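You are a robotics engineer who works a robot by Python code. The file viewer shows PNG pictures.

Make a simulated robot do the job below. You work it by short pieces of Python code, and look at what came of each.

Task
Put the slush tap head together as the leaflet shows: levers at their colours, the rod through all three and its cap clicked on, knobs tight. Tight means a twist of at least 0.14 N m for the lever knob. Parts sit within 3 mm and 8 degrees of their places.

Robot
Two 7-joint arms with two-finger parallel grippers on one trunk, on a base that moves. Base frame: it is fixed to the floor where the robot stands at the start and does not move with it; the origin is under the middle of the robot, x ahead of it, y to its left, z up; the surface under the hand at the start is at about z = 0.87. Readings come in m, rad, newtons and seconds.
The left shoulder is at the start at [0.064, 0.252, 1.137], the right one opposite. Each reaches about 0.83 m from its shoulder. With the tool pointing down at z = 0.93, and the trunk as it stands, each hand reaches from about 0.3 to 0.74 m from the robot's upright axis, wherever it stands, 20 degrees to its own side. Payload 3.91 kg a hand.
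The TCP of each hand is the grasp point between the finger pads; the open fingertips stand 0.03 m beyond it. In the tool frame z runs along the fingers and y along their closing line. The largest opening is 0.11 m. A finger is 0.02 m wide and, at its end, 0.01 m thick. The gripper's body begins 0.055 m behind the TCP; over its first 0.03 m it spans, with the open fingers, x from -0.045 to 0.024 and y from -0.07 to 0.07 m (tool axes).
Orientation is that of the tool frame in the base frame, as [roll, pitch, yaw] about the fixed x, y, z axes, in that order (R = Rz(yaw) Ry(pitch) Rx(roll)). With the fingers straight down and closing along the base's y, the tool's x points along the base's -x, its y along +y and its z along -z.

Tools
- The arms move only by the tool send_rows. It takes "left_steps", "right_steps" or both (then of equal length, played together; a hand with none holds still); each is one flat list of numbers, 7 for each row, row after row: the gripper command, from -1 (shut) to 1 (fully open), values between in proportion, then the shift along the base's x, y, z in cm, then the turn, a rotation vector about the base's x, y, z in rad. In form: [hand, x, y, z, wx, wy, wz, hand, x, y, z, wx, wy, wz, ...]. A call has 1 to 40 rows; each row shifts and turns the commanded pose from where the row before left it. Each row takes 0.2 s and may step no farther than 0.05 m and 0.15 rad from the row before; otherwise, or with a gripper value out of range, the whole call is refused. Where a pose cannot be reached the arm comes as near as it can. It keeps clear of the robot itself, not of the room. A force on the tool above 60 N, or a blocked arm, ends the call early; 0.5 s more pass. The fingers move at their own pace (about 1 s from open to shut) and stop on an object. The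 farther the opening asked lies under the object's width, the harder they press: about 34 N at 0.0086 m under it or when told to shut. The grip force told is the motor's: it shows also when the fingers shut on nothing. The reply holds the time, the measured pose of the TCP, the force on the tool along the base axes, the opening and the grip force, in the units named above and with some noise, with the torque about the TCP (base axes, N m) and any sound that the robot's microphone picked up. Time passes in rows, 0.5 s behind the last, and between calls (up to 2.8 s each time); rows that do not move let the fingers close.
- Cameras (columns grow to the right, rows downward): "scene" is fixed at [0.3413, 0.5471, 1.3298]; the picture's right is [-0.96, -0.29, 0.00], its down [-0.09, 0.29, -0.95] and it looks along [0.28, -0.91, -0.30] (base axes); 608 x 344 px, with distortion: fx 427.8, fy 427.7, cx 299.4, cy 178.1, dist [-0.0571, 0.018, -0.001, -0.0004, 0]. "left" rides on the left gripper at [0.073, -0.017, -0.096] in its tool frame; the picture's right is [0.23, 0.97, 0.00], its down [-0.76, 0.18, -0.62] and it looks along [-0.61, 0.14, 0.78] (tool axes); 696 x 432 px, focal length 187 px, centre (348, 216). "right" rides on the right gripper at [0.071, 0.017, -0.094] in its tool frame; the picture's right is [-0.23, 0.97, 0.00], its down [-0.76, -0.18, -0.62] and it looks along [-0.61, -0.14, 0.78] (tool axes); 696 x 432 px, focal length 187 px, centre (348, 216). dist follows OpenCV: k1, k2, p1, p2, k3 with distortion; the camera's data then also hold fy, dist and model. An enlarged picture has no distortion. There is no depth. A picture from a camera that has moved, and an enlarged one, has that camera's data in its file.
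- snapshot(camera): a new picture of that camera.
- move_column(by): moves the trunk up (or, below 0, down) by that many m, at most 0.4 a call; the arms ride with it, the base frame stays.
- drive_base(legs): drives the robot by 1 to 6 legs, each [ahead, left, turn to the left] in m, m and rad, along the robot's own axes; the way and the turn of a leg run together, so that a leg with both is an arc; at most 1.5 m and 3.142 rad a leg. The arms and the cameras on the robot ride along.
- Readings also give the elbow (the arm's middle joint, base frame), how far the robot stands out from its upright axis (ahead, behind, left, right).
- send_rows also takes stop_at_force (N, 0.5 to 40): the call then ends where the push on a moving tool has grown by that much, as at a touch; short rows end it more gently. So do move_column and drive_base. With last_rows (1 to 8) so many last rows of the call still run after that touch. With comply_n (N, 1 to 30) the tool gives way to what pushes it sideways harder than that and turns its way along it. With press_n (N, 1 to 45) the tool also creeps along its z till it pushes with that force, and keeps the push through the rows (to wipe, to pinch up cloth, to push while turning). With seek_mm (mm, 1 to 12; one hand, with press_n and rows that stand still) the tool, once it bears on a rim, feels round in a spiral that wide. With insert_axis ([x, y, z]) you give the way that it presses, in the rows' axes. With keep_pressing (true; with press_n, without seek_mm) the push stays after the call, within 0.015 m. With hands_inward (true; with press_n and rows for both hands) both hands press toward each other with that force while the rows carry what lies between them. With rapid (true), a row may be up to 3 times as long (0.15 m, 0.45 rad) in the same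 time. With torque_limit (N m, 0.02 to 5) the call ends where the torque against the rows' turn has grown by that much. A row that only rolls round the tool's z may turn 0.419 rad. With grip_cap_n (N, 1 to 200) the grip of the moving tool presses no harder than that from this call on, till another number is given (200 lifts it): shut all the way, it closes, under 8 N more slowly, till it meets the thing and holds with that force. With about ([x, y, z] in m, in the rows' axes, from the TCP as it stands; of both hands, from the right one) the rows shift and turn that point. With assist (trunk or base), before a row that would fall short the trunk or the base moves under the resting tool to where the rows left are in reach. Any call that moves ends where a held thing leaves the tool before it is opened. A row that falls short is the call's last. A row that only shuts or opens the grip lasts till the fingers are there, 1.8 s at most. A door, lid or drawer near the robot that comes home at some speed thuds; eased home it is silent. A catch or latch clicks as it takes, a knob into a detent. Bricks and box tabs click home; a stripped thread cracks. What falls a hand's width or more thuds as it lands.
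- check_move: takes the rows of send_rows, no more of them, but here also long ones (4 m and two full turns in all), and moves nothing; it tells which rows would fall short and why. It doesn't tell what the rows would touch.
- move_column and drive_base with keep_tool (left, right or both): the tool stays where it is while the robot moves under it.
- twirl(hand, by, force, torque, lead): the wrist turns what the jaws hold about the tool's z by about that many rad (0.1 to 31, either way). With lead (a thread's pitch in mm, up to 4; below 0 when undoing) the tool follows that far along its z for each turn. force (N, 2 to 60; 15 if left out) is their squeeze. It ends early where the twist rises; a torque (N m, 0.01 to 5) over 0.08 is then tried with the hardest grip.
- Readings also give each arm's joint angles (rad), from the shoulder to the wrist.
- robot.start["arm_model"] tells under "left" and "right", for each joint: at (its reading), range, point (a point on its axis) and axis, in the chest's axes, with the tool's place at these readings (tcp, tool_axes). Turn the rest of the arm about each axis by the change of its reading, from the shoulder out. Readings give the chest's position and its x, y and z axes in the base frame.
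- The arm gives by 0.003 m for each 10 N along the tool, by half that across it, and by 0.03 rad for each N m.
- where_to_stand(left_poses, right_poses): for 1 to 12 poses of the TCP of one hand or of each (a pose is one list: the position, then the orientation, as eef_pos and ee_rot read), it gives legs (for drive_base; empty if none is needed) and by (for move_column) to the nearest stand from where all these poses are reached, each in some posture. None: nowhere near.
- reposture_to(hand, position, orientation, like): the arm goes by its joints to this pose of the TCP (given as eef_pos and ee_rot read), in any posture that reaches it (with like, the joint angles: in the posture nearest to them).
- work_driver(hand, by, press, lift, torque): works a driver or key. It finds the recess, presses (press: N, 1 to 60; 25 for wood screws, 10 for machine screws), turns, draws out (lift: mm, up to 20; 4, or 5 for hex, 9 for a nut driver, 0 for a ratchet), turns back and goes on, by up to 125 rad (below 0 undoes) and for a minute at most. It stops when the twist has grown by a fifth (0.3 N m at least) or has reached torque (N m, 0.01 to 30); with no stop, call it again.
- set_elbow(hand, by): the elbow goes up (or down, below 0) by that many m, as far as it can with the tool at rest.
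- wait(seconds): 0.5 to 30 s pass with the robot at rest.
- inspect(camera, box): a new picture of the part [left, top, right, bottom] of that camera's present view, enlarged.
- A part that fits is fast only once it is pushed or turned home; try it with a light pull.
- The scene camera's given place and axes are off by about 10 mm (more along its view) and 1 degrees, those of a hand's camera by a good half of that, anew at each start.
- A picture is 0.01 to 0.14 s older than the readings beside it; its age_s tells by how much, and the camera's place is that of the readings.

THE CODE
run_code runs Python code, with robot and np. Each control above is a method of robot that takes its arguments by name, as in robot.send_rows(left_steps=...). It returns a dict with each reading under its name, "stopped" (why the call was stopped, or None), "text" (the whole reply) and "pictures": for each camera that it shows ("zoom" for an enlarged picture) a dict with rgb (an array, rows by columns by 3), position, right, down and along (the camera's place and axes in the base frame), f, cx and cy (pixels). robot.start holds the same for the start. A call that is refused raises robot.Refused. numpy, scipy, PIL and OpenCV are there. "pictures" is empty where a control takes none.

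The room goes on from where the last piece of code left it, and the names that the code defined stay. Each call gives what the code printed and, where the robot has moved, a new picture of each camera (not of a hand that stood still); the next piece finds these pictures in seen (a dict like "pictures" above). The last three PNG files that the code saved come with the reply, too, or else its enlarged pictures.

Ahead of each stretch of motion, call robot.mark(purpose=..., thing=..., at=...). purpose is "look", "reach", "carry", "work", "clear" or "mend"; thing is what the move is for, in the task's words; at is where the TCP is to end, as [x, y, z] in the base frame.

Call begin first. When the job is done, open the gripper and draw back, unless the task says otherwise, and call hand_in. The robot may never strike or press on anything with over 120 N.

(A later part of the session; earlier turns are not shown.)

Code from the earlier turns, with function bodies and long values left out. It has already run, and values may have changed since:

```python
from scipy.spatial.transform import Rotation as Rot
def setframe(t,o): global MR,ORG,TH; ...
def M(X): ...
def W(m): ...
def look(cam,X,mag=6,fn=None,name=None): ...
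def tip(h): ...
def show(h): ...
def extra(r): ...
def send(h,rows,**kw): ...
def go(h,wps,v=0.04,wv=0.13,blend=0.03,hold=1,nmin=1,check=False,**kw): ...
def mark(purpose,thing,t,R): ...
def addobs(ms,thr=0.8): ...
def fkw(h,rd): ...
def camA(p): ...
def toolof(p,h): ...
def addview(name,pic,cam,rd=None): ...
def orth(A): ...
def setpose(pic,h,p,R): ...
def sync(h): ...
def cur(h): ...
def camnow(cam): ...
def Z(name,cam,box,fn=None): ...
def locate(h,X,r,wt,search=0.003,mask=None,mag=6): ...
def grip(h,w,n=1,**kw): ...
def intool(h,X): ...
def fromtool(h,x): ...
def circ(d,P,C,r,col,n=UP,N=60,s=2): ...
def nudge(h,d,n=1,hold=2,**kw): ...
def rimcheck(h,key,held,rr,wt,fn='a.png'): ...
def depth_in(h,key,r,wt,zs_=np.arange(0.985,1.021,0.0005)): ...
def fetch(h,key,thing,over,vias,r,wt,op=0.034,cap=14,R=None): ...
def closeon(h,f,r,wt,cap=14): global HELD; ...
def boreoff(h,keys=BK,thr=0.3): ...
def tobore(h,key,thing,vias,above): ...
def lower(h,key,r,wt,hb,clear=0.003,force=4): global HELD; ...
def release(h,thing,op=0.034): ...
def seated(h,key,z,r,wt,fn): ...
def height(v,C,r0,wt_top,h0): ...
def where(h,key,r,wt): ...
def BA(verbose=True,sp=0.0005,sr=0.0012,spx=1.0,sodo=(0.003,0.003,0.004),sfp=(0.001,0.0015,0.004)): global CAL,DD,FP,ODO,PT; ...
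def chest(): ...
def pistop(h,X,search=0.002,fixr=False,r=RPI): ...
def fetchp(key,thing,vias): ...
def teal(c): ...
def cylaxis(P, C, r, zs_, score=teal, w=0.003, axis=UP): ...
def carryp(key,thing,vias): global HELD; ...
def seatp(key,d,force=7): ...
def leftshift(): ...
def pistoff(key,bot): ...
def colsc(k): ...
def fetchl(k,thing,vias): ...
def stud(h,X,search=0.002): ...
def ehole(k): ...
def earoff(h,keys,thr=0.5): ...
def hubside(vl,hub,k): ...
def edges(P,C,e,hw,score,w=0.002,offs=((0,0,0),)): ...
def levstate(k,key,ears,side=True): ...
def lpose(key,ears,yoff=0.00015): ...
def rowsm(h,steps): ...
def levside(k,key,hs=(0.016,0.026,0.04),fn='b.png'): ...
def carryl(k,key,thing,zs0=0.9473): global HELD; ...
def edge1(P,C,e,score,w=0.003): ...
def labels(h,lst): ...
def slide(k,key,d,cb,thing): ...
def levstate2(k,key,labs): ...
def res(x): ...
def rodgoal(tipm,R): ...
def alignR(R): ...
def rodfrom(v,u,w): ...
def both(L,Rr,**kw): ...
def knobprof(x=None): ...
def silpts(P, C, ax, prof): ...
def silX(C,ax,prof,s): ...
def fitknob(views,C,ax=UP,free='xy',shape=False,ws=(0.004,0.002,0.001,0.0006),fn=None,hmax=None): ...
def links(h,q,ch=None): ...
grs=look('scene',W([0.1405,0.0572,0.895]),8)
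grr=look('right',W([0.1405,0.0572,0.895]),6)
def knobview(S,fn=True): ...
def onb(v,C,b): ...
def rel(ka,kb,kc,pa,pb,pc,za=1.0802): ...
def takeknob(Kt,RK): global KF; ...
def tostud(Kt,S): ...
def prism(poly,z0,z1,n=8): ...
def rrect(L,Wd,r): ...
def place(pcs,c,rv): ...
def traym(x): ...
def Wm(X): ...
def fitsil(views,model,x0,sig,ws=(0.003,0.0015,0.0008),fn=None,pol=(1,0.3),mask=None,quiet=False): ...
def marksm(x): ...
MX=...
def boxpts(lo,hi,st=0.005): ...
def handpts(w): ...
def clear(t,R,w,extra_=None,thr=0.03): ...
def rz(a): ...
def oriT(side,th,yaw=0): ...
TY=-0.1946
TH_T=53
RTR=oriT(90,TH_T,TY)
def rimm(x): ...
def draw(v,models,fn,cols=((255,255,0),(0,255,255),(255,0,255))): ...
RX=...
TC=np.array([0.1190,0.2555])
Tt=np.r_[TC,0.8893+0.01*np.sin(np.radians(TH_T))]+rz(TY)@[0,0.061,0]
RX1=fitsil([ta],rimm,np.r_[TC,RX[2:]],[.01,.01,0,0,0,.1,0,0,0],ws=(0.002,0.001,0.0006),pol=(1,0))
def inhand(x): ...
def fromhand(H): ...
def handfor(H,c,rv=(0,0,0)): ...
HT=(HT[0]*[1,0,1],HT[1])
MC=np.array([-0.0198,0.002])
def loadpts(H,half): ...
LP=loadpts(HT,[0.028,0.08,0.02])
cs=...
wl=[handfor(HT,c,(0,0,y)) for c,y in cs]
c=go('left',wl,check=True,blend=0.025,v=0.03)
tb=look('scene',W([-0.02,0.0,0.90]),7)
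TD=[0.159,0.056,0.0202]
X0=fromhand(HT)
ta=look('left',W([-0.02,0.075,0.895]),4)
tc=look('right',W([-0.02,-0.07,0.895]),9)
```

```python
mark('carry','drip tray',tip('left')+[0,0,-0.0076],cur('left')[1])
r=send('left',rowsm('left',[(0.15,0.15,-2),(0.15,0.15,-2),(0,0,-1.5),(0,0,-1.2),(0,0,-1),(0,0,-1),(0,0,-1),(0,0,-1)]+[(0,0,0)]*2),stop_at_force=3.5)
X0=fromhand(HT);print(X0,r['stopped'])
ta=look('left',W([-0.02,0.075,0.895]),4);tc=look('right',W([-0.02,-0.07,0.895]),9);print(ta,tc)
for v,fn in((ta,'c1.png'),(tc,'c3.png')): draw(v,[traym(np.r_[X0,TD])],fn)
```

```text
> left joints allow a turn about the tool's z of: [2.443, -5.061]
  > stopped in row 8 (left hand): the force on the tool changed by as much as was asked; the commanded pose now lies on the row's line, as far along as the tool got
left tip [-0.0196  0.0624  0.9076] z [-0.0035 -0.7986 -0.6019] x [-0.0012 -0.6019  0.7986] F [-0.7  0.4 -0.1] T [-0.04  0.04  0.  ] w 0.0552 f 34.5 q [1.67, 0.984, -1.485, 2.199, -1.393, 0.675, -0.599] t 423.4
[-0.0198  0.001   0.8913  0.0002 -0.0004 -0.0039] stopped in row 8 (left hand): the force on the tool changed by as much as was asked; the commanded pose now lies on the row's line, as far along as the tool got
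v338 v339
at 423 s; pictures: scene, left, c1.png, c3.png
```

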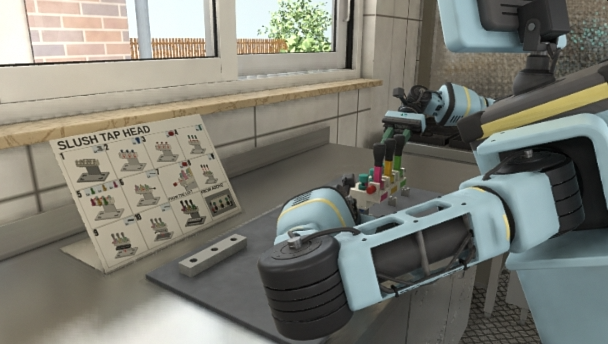

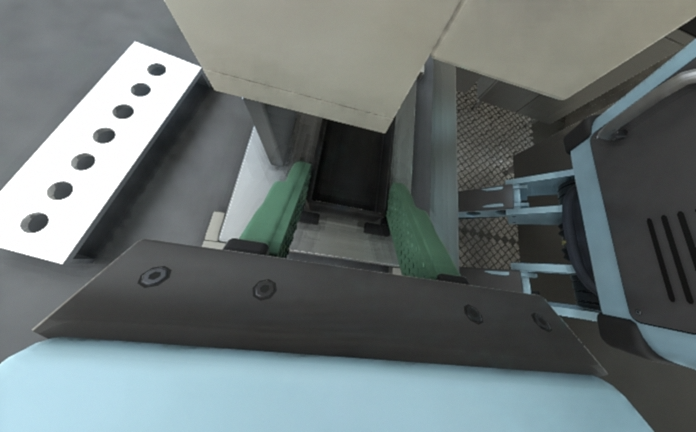

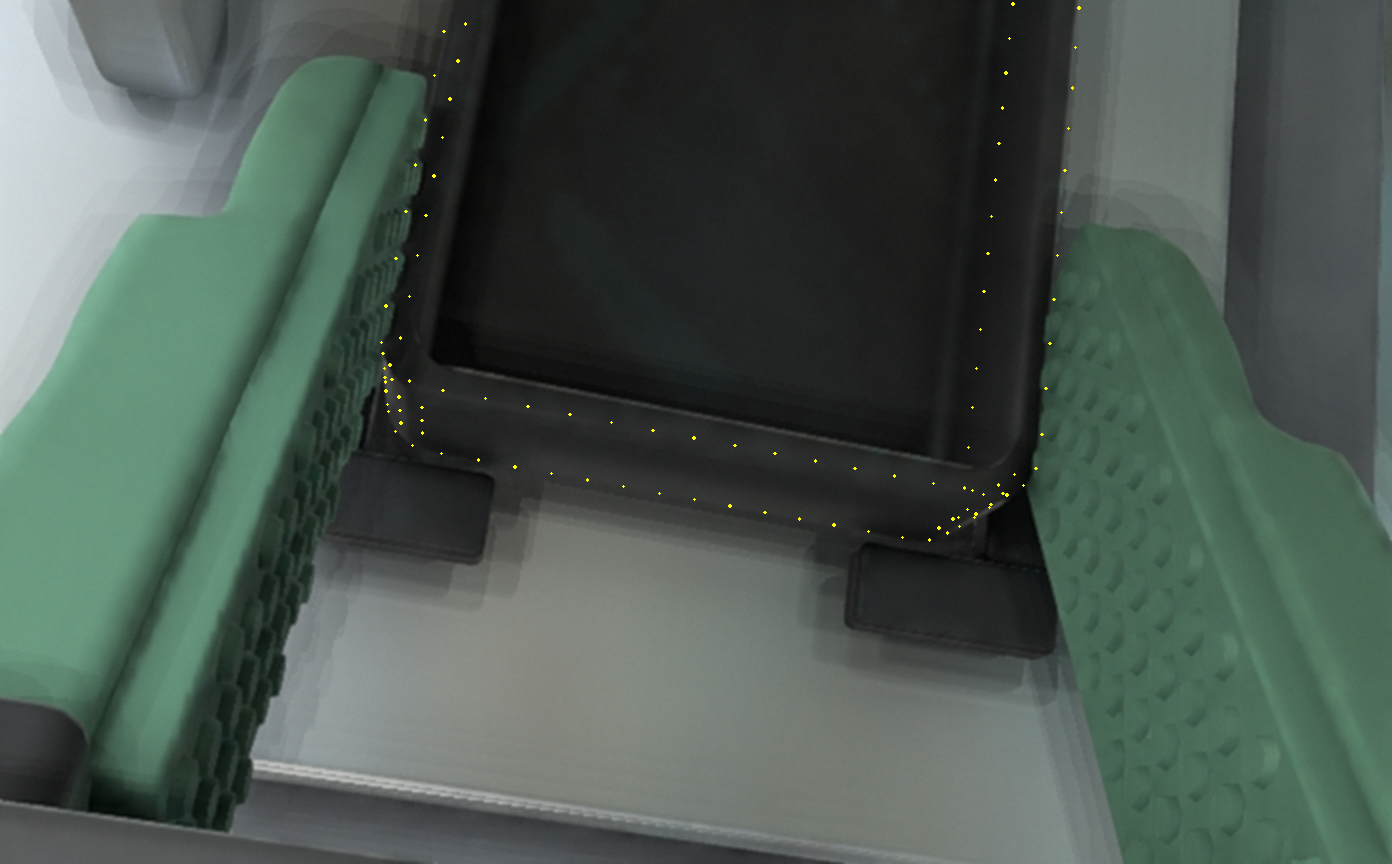

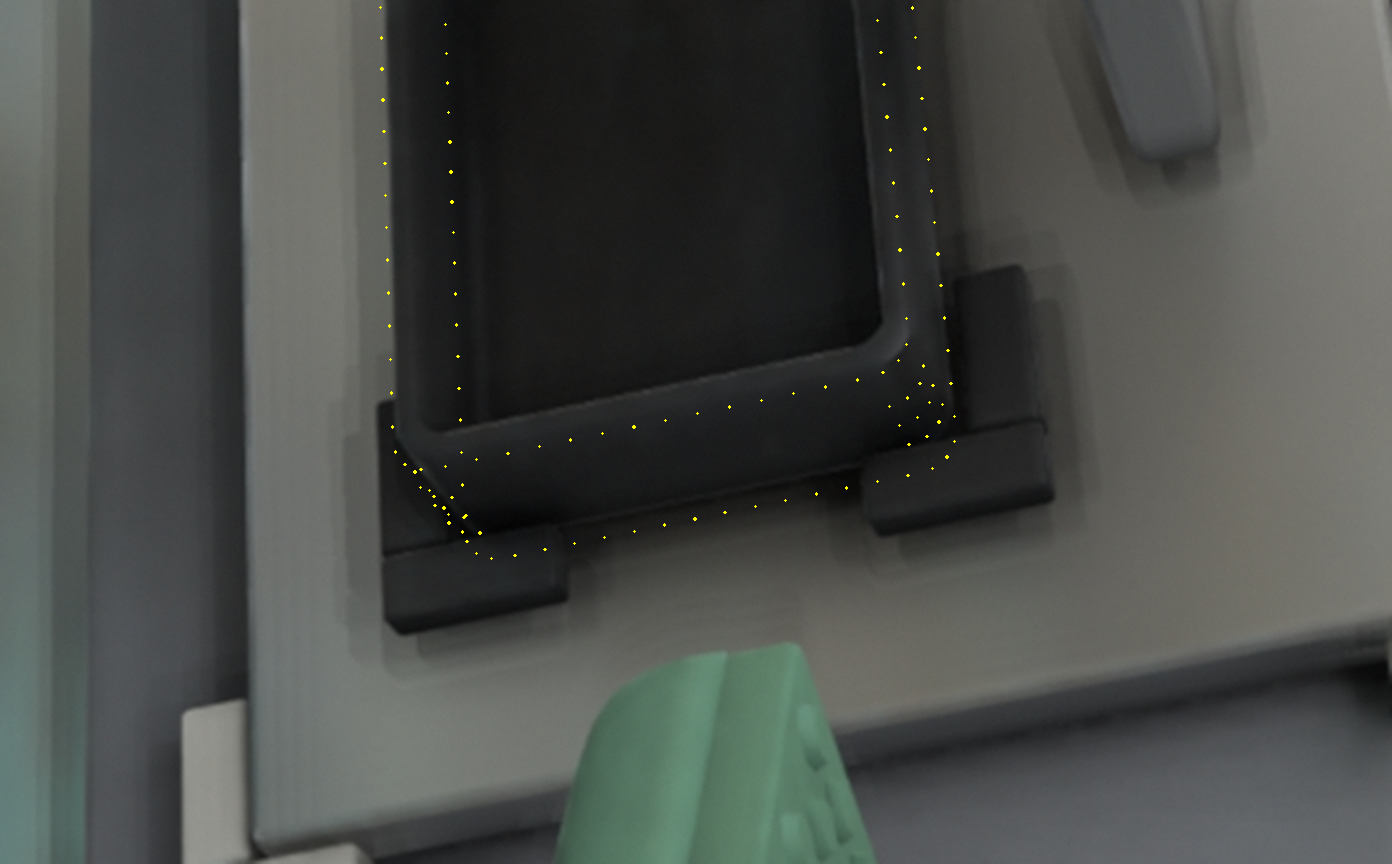

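```python
def gratem(x): # a,b,z(bottom), rx,ry,rz, L,W,H : top face only
    P=np.array([[1,1],[-1,1],[-1,-1],[1,-1]])*[x[7]/2,x[6]/2]
    return place([prism(P,x[8]-0.00005,x[8],[12,36,12,36])],x[:3],x[3:6])
def gratefull(x):
    P=np.array([[1,1],[-1,1],[-1,-1],[1,-1]])*[x[7]/2,x[6]/2];out=[prism(P,x[8]-0.0025,x[8],[12,36,12,36])]
    for s in(1,-1): out.append(prism(np.array([[1,1],[-1,1],[-1,-1],[1,-1]])*[x[7]/2,0.00125]+[0,s*(x[6]/2-0.00125)],0,x[8]-0.0025,[12,1,12,1]))
    return place(out,x[:3],x[3:6])
ga=look('left',W([0.1406,0.06,0.8968]),1.8)
GX=fitsil([ga,grs,grr],gratem,[0.1406,0.057,0.8815,0,0,-0.151,0.1515,0.048,0.0153],[.01,.01,0,0,0,.1,.005,.005,.002],ws=(0.002,0.001,0.0006),pol=(0,1),fn='c1.png')
for v in(ga,grs,grr): fitsil([v],gratem,GX,[.01,.01,0,0,0,.1,0,0,0],ws=(0.002,0.001,0.0006),pol=(0,1))
TH_G=50;SGR=0.059;DG=0.009
GY=GX[5];RGR=oriT(90,TH_G,GY)
Gt=np.r_[GX[:2],0.8815+GX[8]-DG+0.01*np.sin(np.radians(TH_G))]+rz(GY)@[0,SGR,0];print(Gt,clear(Gt,RGR,0.064))
for dz in(0,0.012,0.02):
    t=np.r_[MC+[0,SGR],0.9118+0.0077+dz];print(dz,clear(t,oriT(90,TH_G),0.048),clear(t,oriT(90,TH_G),0.056))
t0=tip('left');R0=cur('left')[1]
wl=[(t0+[0,0.045,0.006],R0,0.066),(t0+[0.02,0.10,0.03],R0,0.066),([0.10,0.155,0.945],oriT(90,51,-0.1),0.066),(Gt+[0,0.003,0.035],RGR,0.066)]
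for w in wl: print(clear(w[0],w[1],0.066))
c=go('left',wl,check=True,blend=0.02,v=0.03)
```

```text
fit [0.1412, 0.056, 0.8815, 0.0, -0.0, -0.1525, 0.1518, 0.0486, 0.0147] inl 0.96
 fit [0.1409, 0.0561, 0.8815, 0.0, -0.0, -0.1529, 0.1518, 0.0486, 0.0147] inl 1.00
 fit [0.1415, 0.0557, 0.8815, 0.0, 0.0, -0.1523, 0.1518, 0.0486, 0.0147] inl 1.00
 fit [0.1411, 0.0551, 0.8815, 0.0, -0.0, -0.1521, 0.1518, 0.0486, 0.0147] inl 1.00
[0.1502 0.1143 0.8948] [(6, 'fingers', 'mat'), (13, 'body', 'white')]
0 [(16, 'fingers', 'column'), (17, 'cam', 'cap'), (20, 'fingers', 'plate'), (21, 'cam', 'ledge'), (21, 'cam', 'levers'), (23, 'fingers', 'nozzle'), (25, 'cam', 'pistons'), (25, 'fingers', 'block')] [(12, 'fingers', 'column'), (17, 'cam', 'cap'), (20, 'fingers', 'plate'), (21, 'cam', 'ledge'), (21, 'cam', 'levers'), (23, 'fingers', 'nozzle'), (25, 'cam', 'pistons'), (25, 'fingers', 'block')]
0.012 [(14, 'fingers', 'nozzle'), (16, 'fingers', 'block'), (16, 'fingers', 'column'), (21, 'cam', 'levers'), (24, 'body', 'cap'), (28, 'cam', 'cap'), (30, 'cam', 'pistons')] [(12, 'fingers', 'column'), (14, 'fingers', 'nozzle'), (16, 'fingers', 'block'), (21, 'cam', 'levers'), (24, 'body', 'cap'), (28, 'cam', 'cap'), (30, 'cam', 'pistons')]
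0.02 [(8, 'fingers', 'nozzle'), (10, 'fingers', 'block'), (16, 'fingers', 'column'), (18, 'body', 'cap'), (21, 'cam', 'levers'), (27, 'fingers', 'ledge')] [(8, 'fingers', 'nozzle'), (10, 'fingers', 'block'), (12, 'fingers', 'column'), (18, 'body', 'cap'), (21, 'cam', 'levers'), (27, 'fingers', 'ledge')]
[(14, 'fingers', 'plate'), (24, 'fingers', 'mat')]
[]
[]
[]
12 rows; every row is in reach
at 423 s; pictures: scene, c1.png
```

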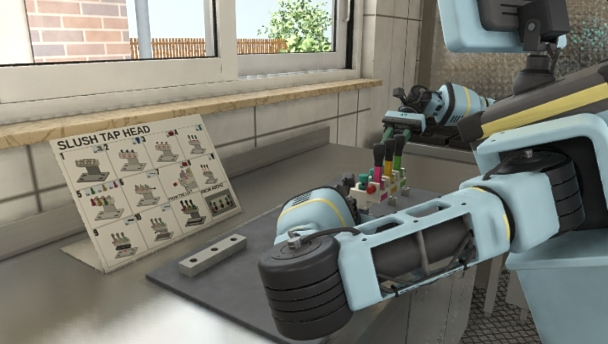

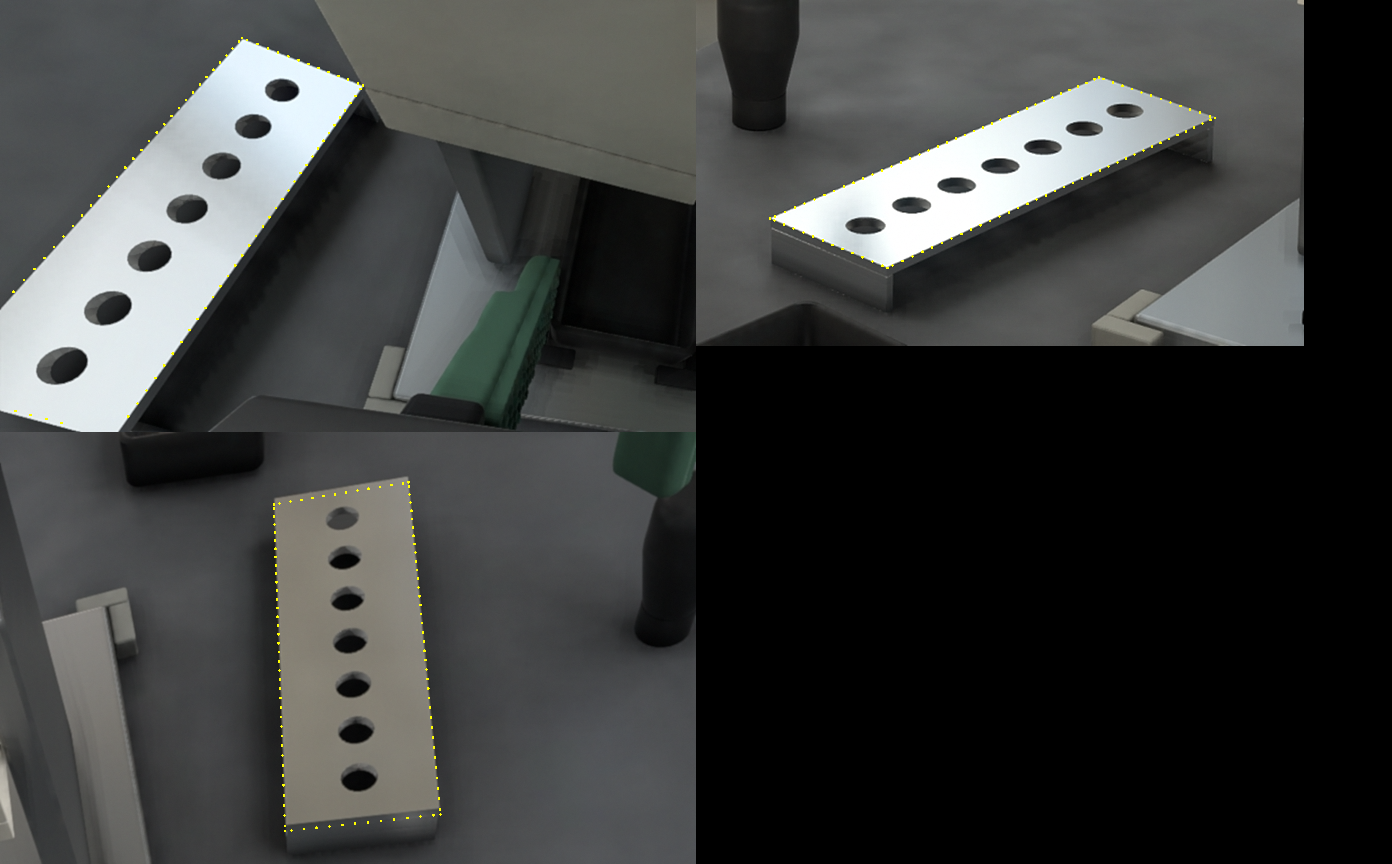

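```python
release('left','drip tray',0.066)
tA=look('left',W([-0.02,0.06,0.905]),3.5);tC=look('right',W([-0.02,-0.06,0.905]),7)
mark('reach','grate',Gt+[0,0.003,0.035],RGR)
go('left',wl,blend=0.02,v=0.03,hold=3)
ga=look('left',W([0.143,0.066,0.8968]),2.0)
GX1=fitsil([ga],gratem,GX,[.01,.01,0,0,0,.1,0.002,0.002,0],ws=(0.002,0.001,0.0006),pol=(0,1));draw(ga,[gratem(GX1)],'c1.png')
tB=look('scene',W([-0.02,0.0,0.90]),7,'c2.png');tD=look('left',W([-0.02,0.03,0.90]),3.0,'c3.png');print(tA,tB,tC,tD)
```

```text
> left_mean force: [-0.01, -0.08, 0.02]
  > right_mean force: [0.18, 0.19, -0.27]
  > left joints allow a turn about the tool's z of: [2.443, -5.061]
left tip [-0.0196  0.0623  0.9076] z [-0.0036 -0.7987 -0.6017] x [-0.0011 -0.6017  0.7987] F [-0.2 -0.7  0.5] T [ 0.02  0.01 -0.02] w 0.0662 f 0.0 q [1.67, 0.984, -1.484, 2.199, -1.393, 0.674, -0.599] t 423.9
  > left_mean force: [-0.06, -0.02, -0.19]
  > right_mean force: [0.15, 0.13, -0.38]
  > left joints allow a turn about the tool's z of: [1.92, -4.887]
left tip [0.1498 0.1171 0.9307] z [-0.1117 -0.7559 -0.6451] x [-0.1009 -0.6372  0.7641] F [ 0.5 -0.  -0.1] T [ 0.02 -0.    0.01] w 0.0662 f 0.0 q [1.77, 0.71, -1.347, 1.398, -0.979, 1.192, -1.216] t 426.8
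 fit [0.14, 0.0574, 0.8815, 0.0, -0.0, -0.1527, 0.1517, 0.0487, 0.0147] inl 1.00
v341 v344 v342 v345
at 427 s; pictures: scene, left, c1.png, c2.png, c3.png
```

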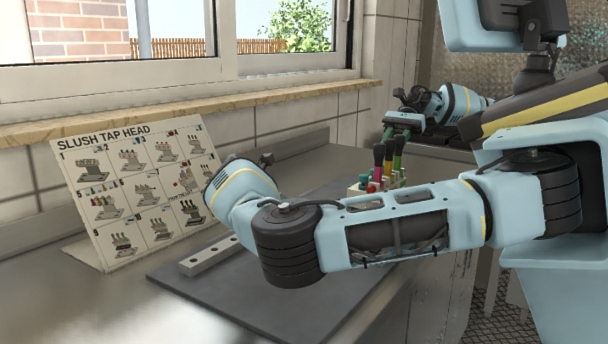

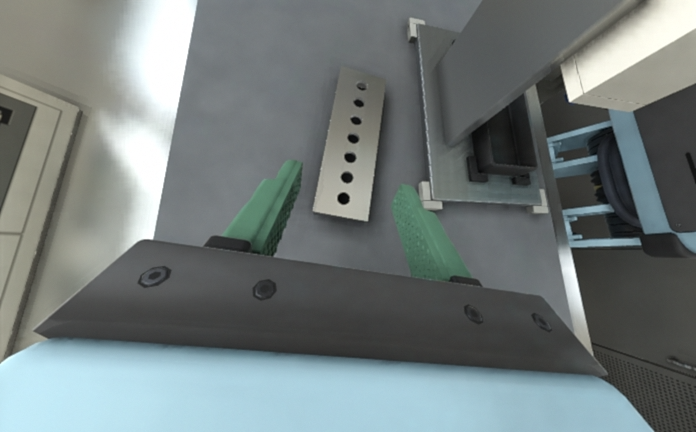

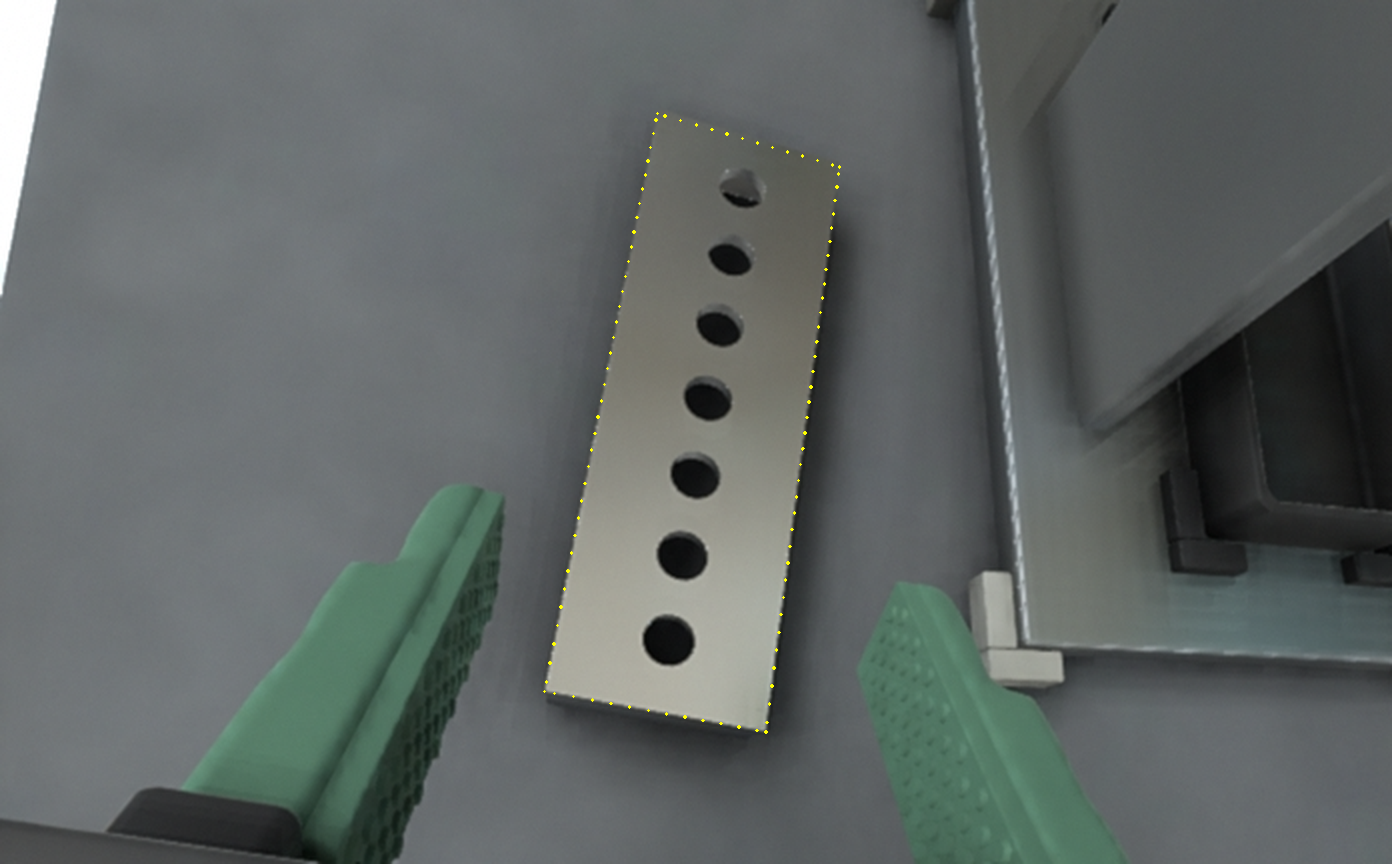

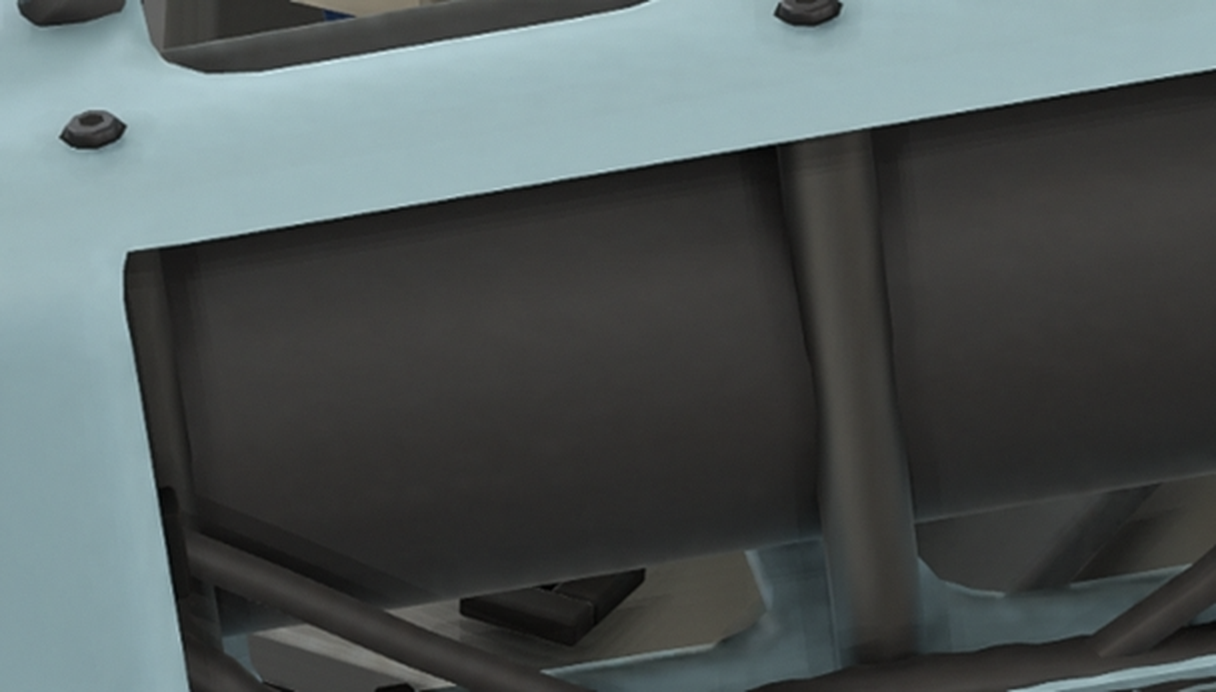

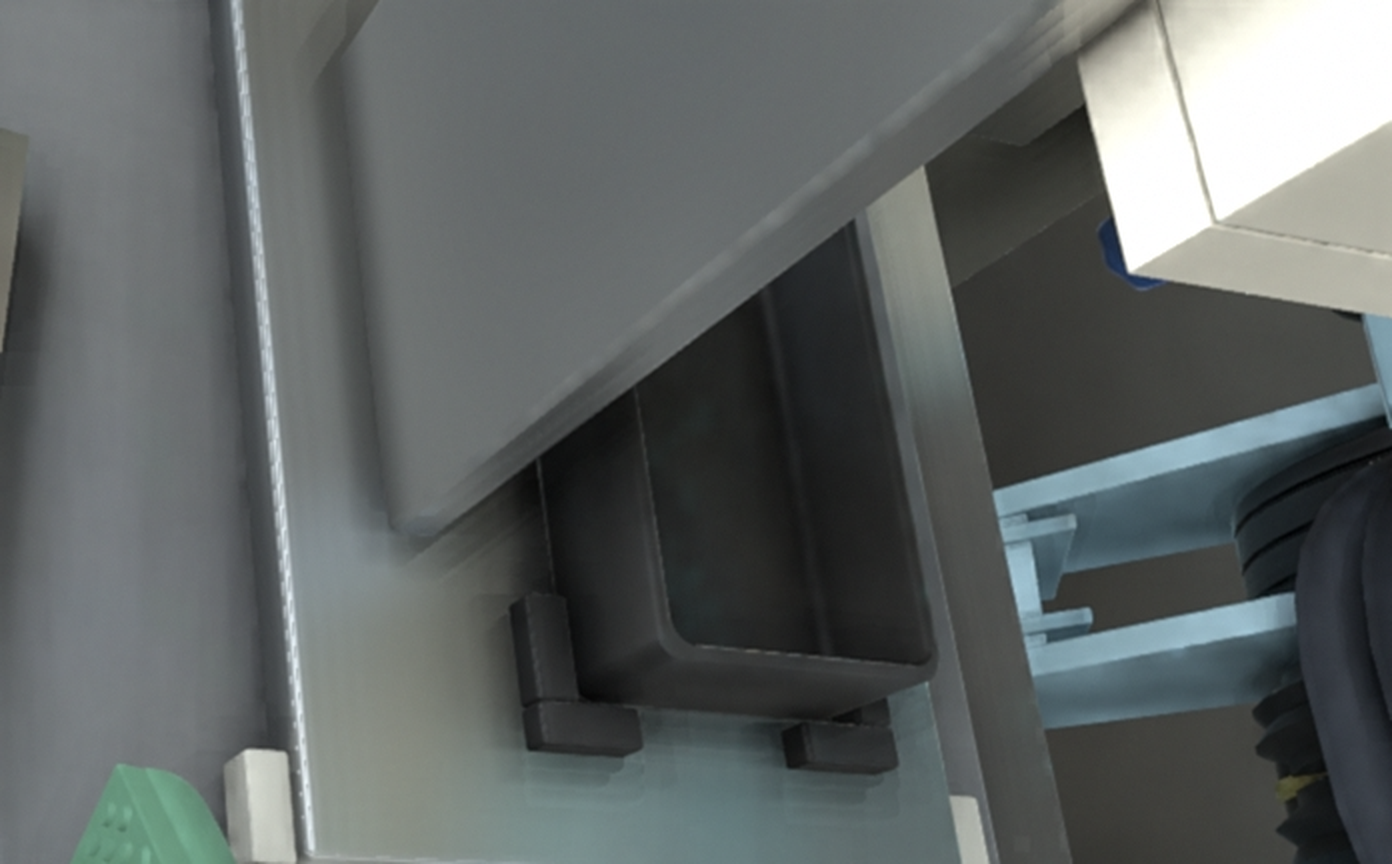

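```python
Gt=np.r_[0.1402,0.0572,0.8965-DG+0.01*np.sin(np.radians(TH_G))]+rz(GY)@[0,SGR,0]
mark('reach','grate',Gt,RGR)
go('left',[(Gt+[0,0,0.015],RGR,0.064),(Gt,RGR,0.058)],v=0.02,hold=1)
grip('left',0.0,1)
ga=look('left',W([0.143,0.06,0.8968]),1.8)
GX1=fitsil([ga],gratem,GX1,[.01,.01,0,0,0,.1,0.002,0.002,0],ws=(0.002,0.001,0.0006),pol=(0,1));draw(ga,[gratem(GX1)],'c1.png')
HG=inhand(GX1);print(HG)
gb=look('left',W(Gt+[0,0.005,0]),4,'c2.png');gc_=look('right',W(Gt),9,'c3.png')
```

```text
> left joints allow a turn about the tool's z of: [1.745, -4.887]
left tip [0.1496 0.1162 0.8936] z [-0.1156 -0.7588 -0.6409] x [-0.0958 -0.6337  0.7676] F [ 0.1  0.1 -0.5] T [ 0.01 -0.01  0.  ] w 0.058 f 0.1 q [1.705, 0.691, -1.351, 1.365, -0.991, 1.164, -1.272] t 428.0
  > left_mean force: [0.41, -0.03, -0.13]
  > right_mean force: [0.48, 0.06, 0.37]
  > left joints allow a turn about the tool's z of: [1.745, -4.887]
left tip [0.1496 0.1163 0.8935] z [-0.1154 -0.7589 -0.641 ] x [-0.0958 -0.6338  0.7676] F [-0.1 -0.6  0. ] T [ 0.02 -0.02 -0.01] w 0.0473 f 33.4 q [1.705, 0.693, -1.351, 1.365, -0.993, 1.164, -1.272] t 429.0
 fit [0.1407, 0.0582, 0.8815, 0.0, -0.0, -0.1506, 0.1517, 0.0484, 0.0147] inl 0.98
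(array([0.0284, 0.0001, 0.0828]), array([[ 0.0004, -0.641 ,  0.7676],
       [-1.    , -0.0001,  0.0005],
       [-0.0002, -0.7676, -0.641 ]]))
at 429 s; pictures: scene, left, c1.png, c2.png, c3.png
```

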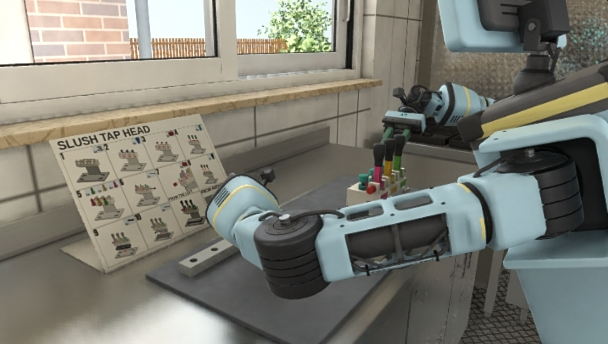

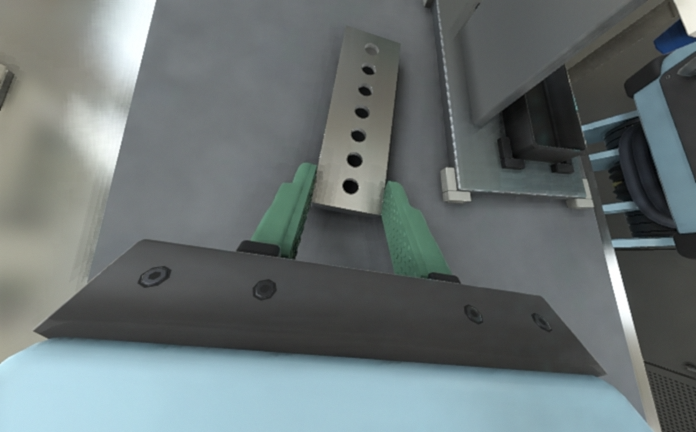

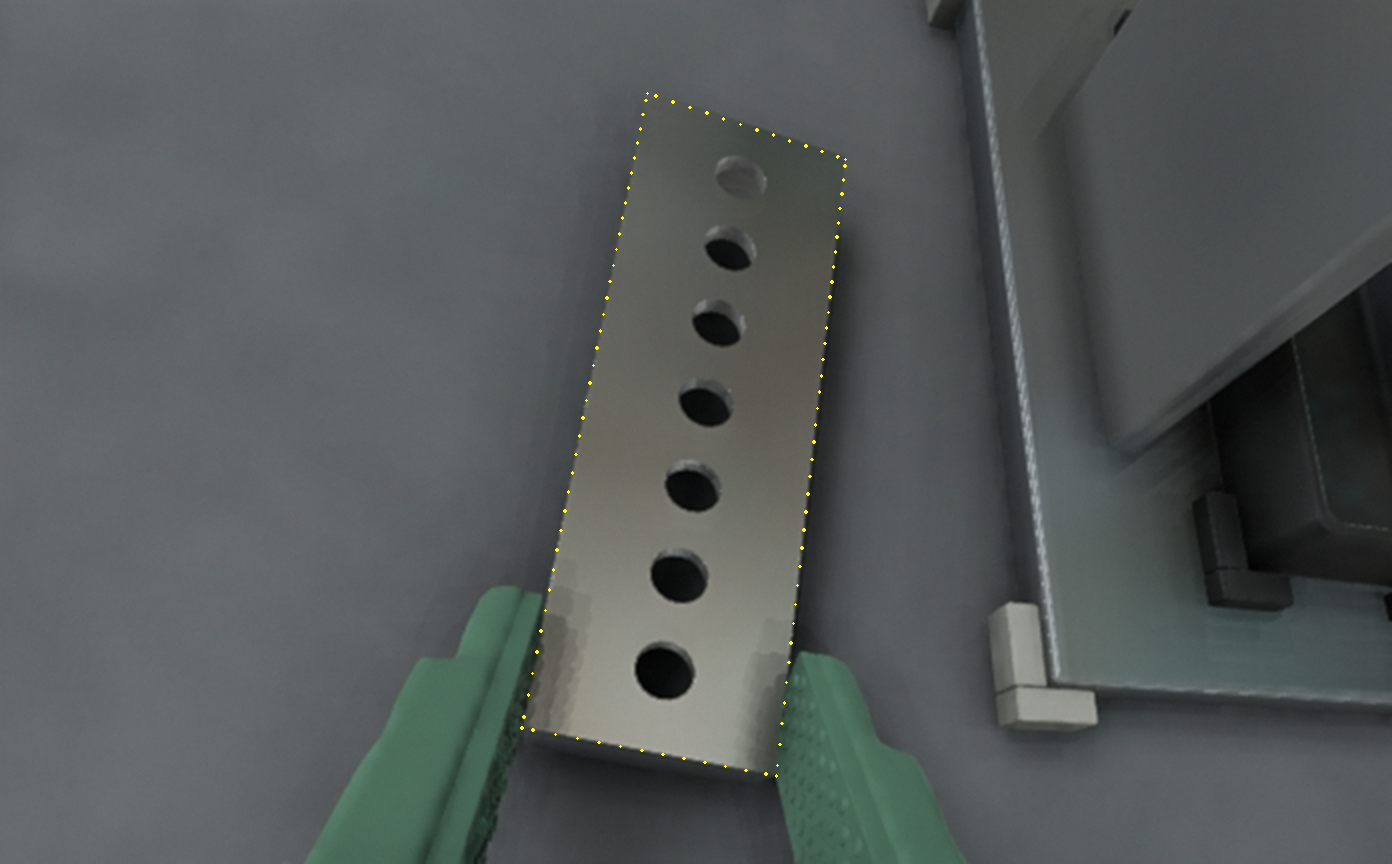

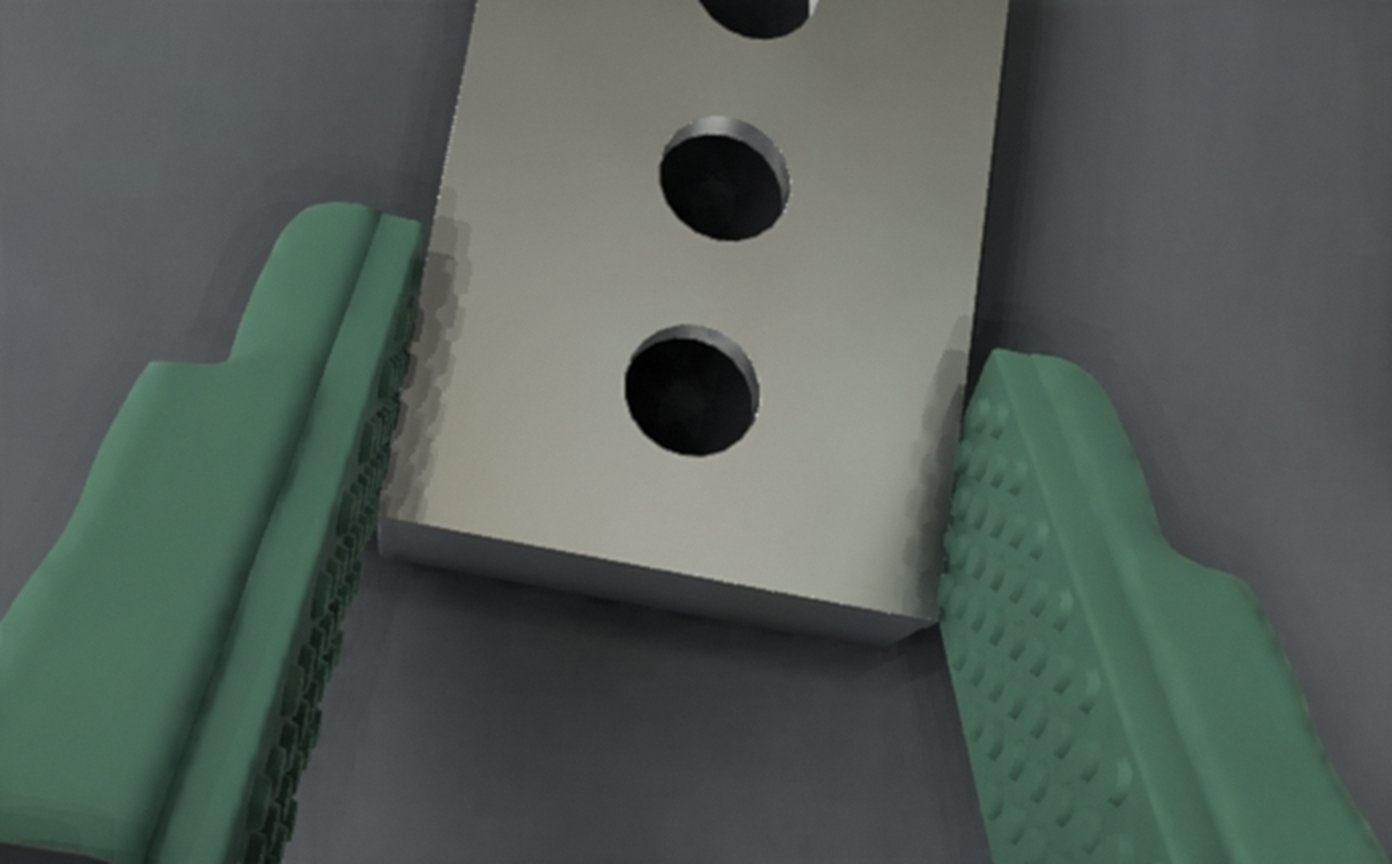

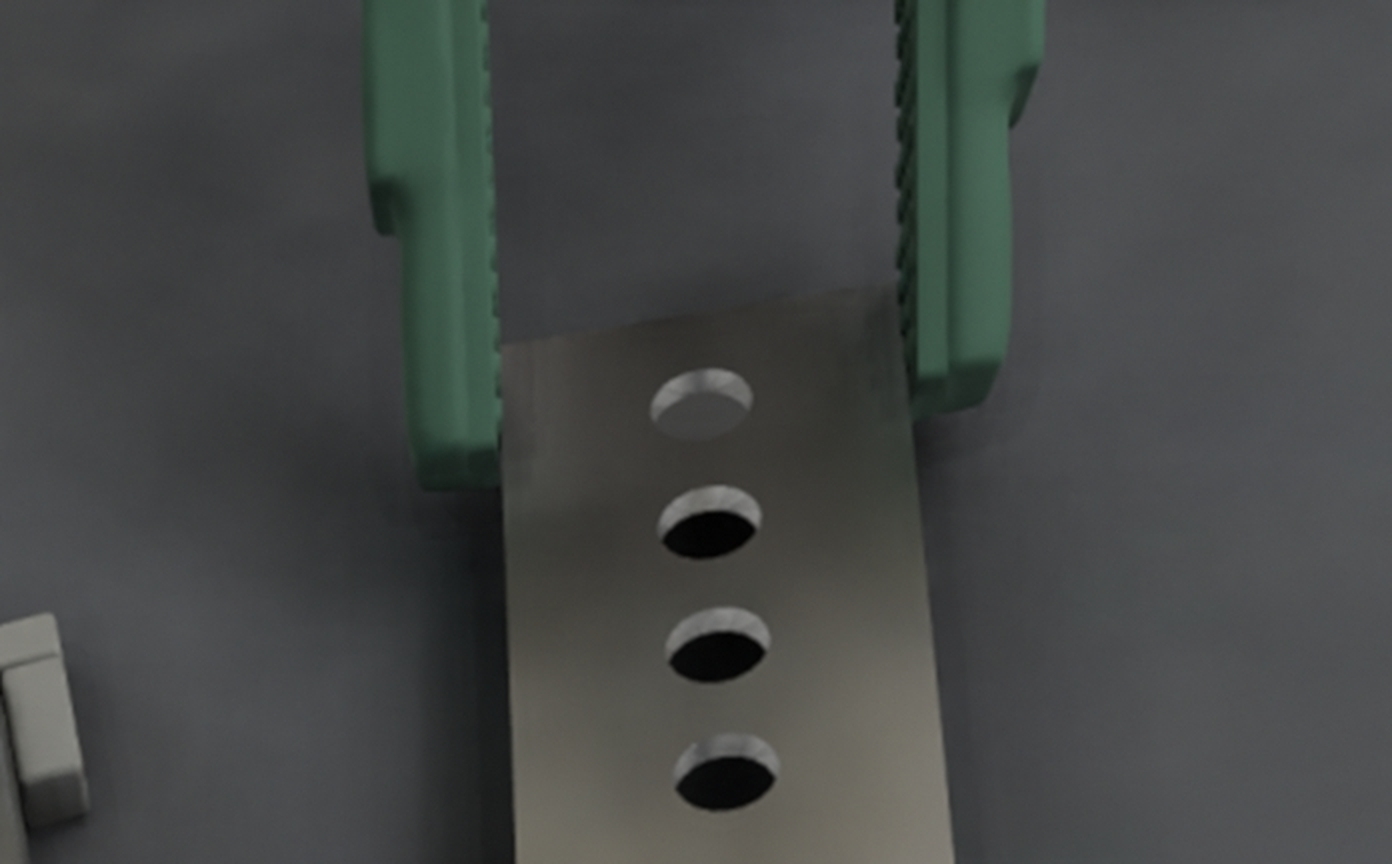

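```python
GD=[0.1517,0.0484,0.0147]
LG=loadpts(HG,[0.0242,0.076,0.015])
wl=[handfor(HG,c,(0,0,y)) for c,y in (([0.141,0.064,0.897],GY),([0.13,0.125,0.908],-0.12))]
mark('carry','grate',*wl[-1])
go('left',wl,blend=0.015,v=0.025,hold=3)
X0=fromhand(HG);print(X0)
ga=look('left',W(X0[:3]+[0.003,0,0.015]),1.8);gb=look('right',W(X0[:3]+[0,0,0.01]),6)
draw(ga,[gratem(np.r_[X0,GD])],'c1.png');draw(gb,[gratefull(np.r_[X0,GD])],'c2.png')
```

```text
> left_mean force: [0.04, 0.17, -0.52]
  > right_mean force: [0.2, 0.02, 0.14]
  > left joints allow a turn about the tool's z of: [1.745, -4.887]
left tip [0.1373 0.1831 0.9205] z [-0.1014 -0.7601 -0.6418] x [-0.0772 -0.6372  0.7669] F [ 0.1  0.4 -0.4] T [ 0.03 -0.05  0.03] w 0.0473 f 33.3 q [1.712, 0.85, -1.302, 1.429, -0.951, 1.25, -1.292] t 430.7
[ 0.1296  0.1248  0.9084  0.0015  0.0054 -0.1278]
at 431 s; pictures: scene, left, c1.png, c2.png
```

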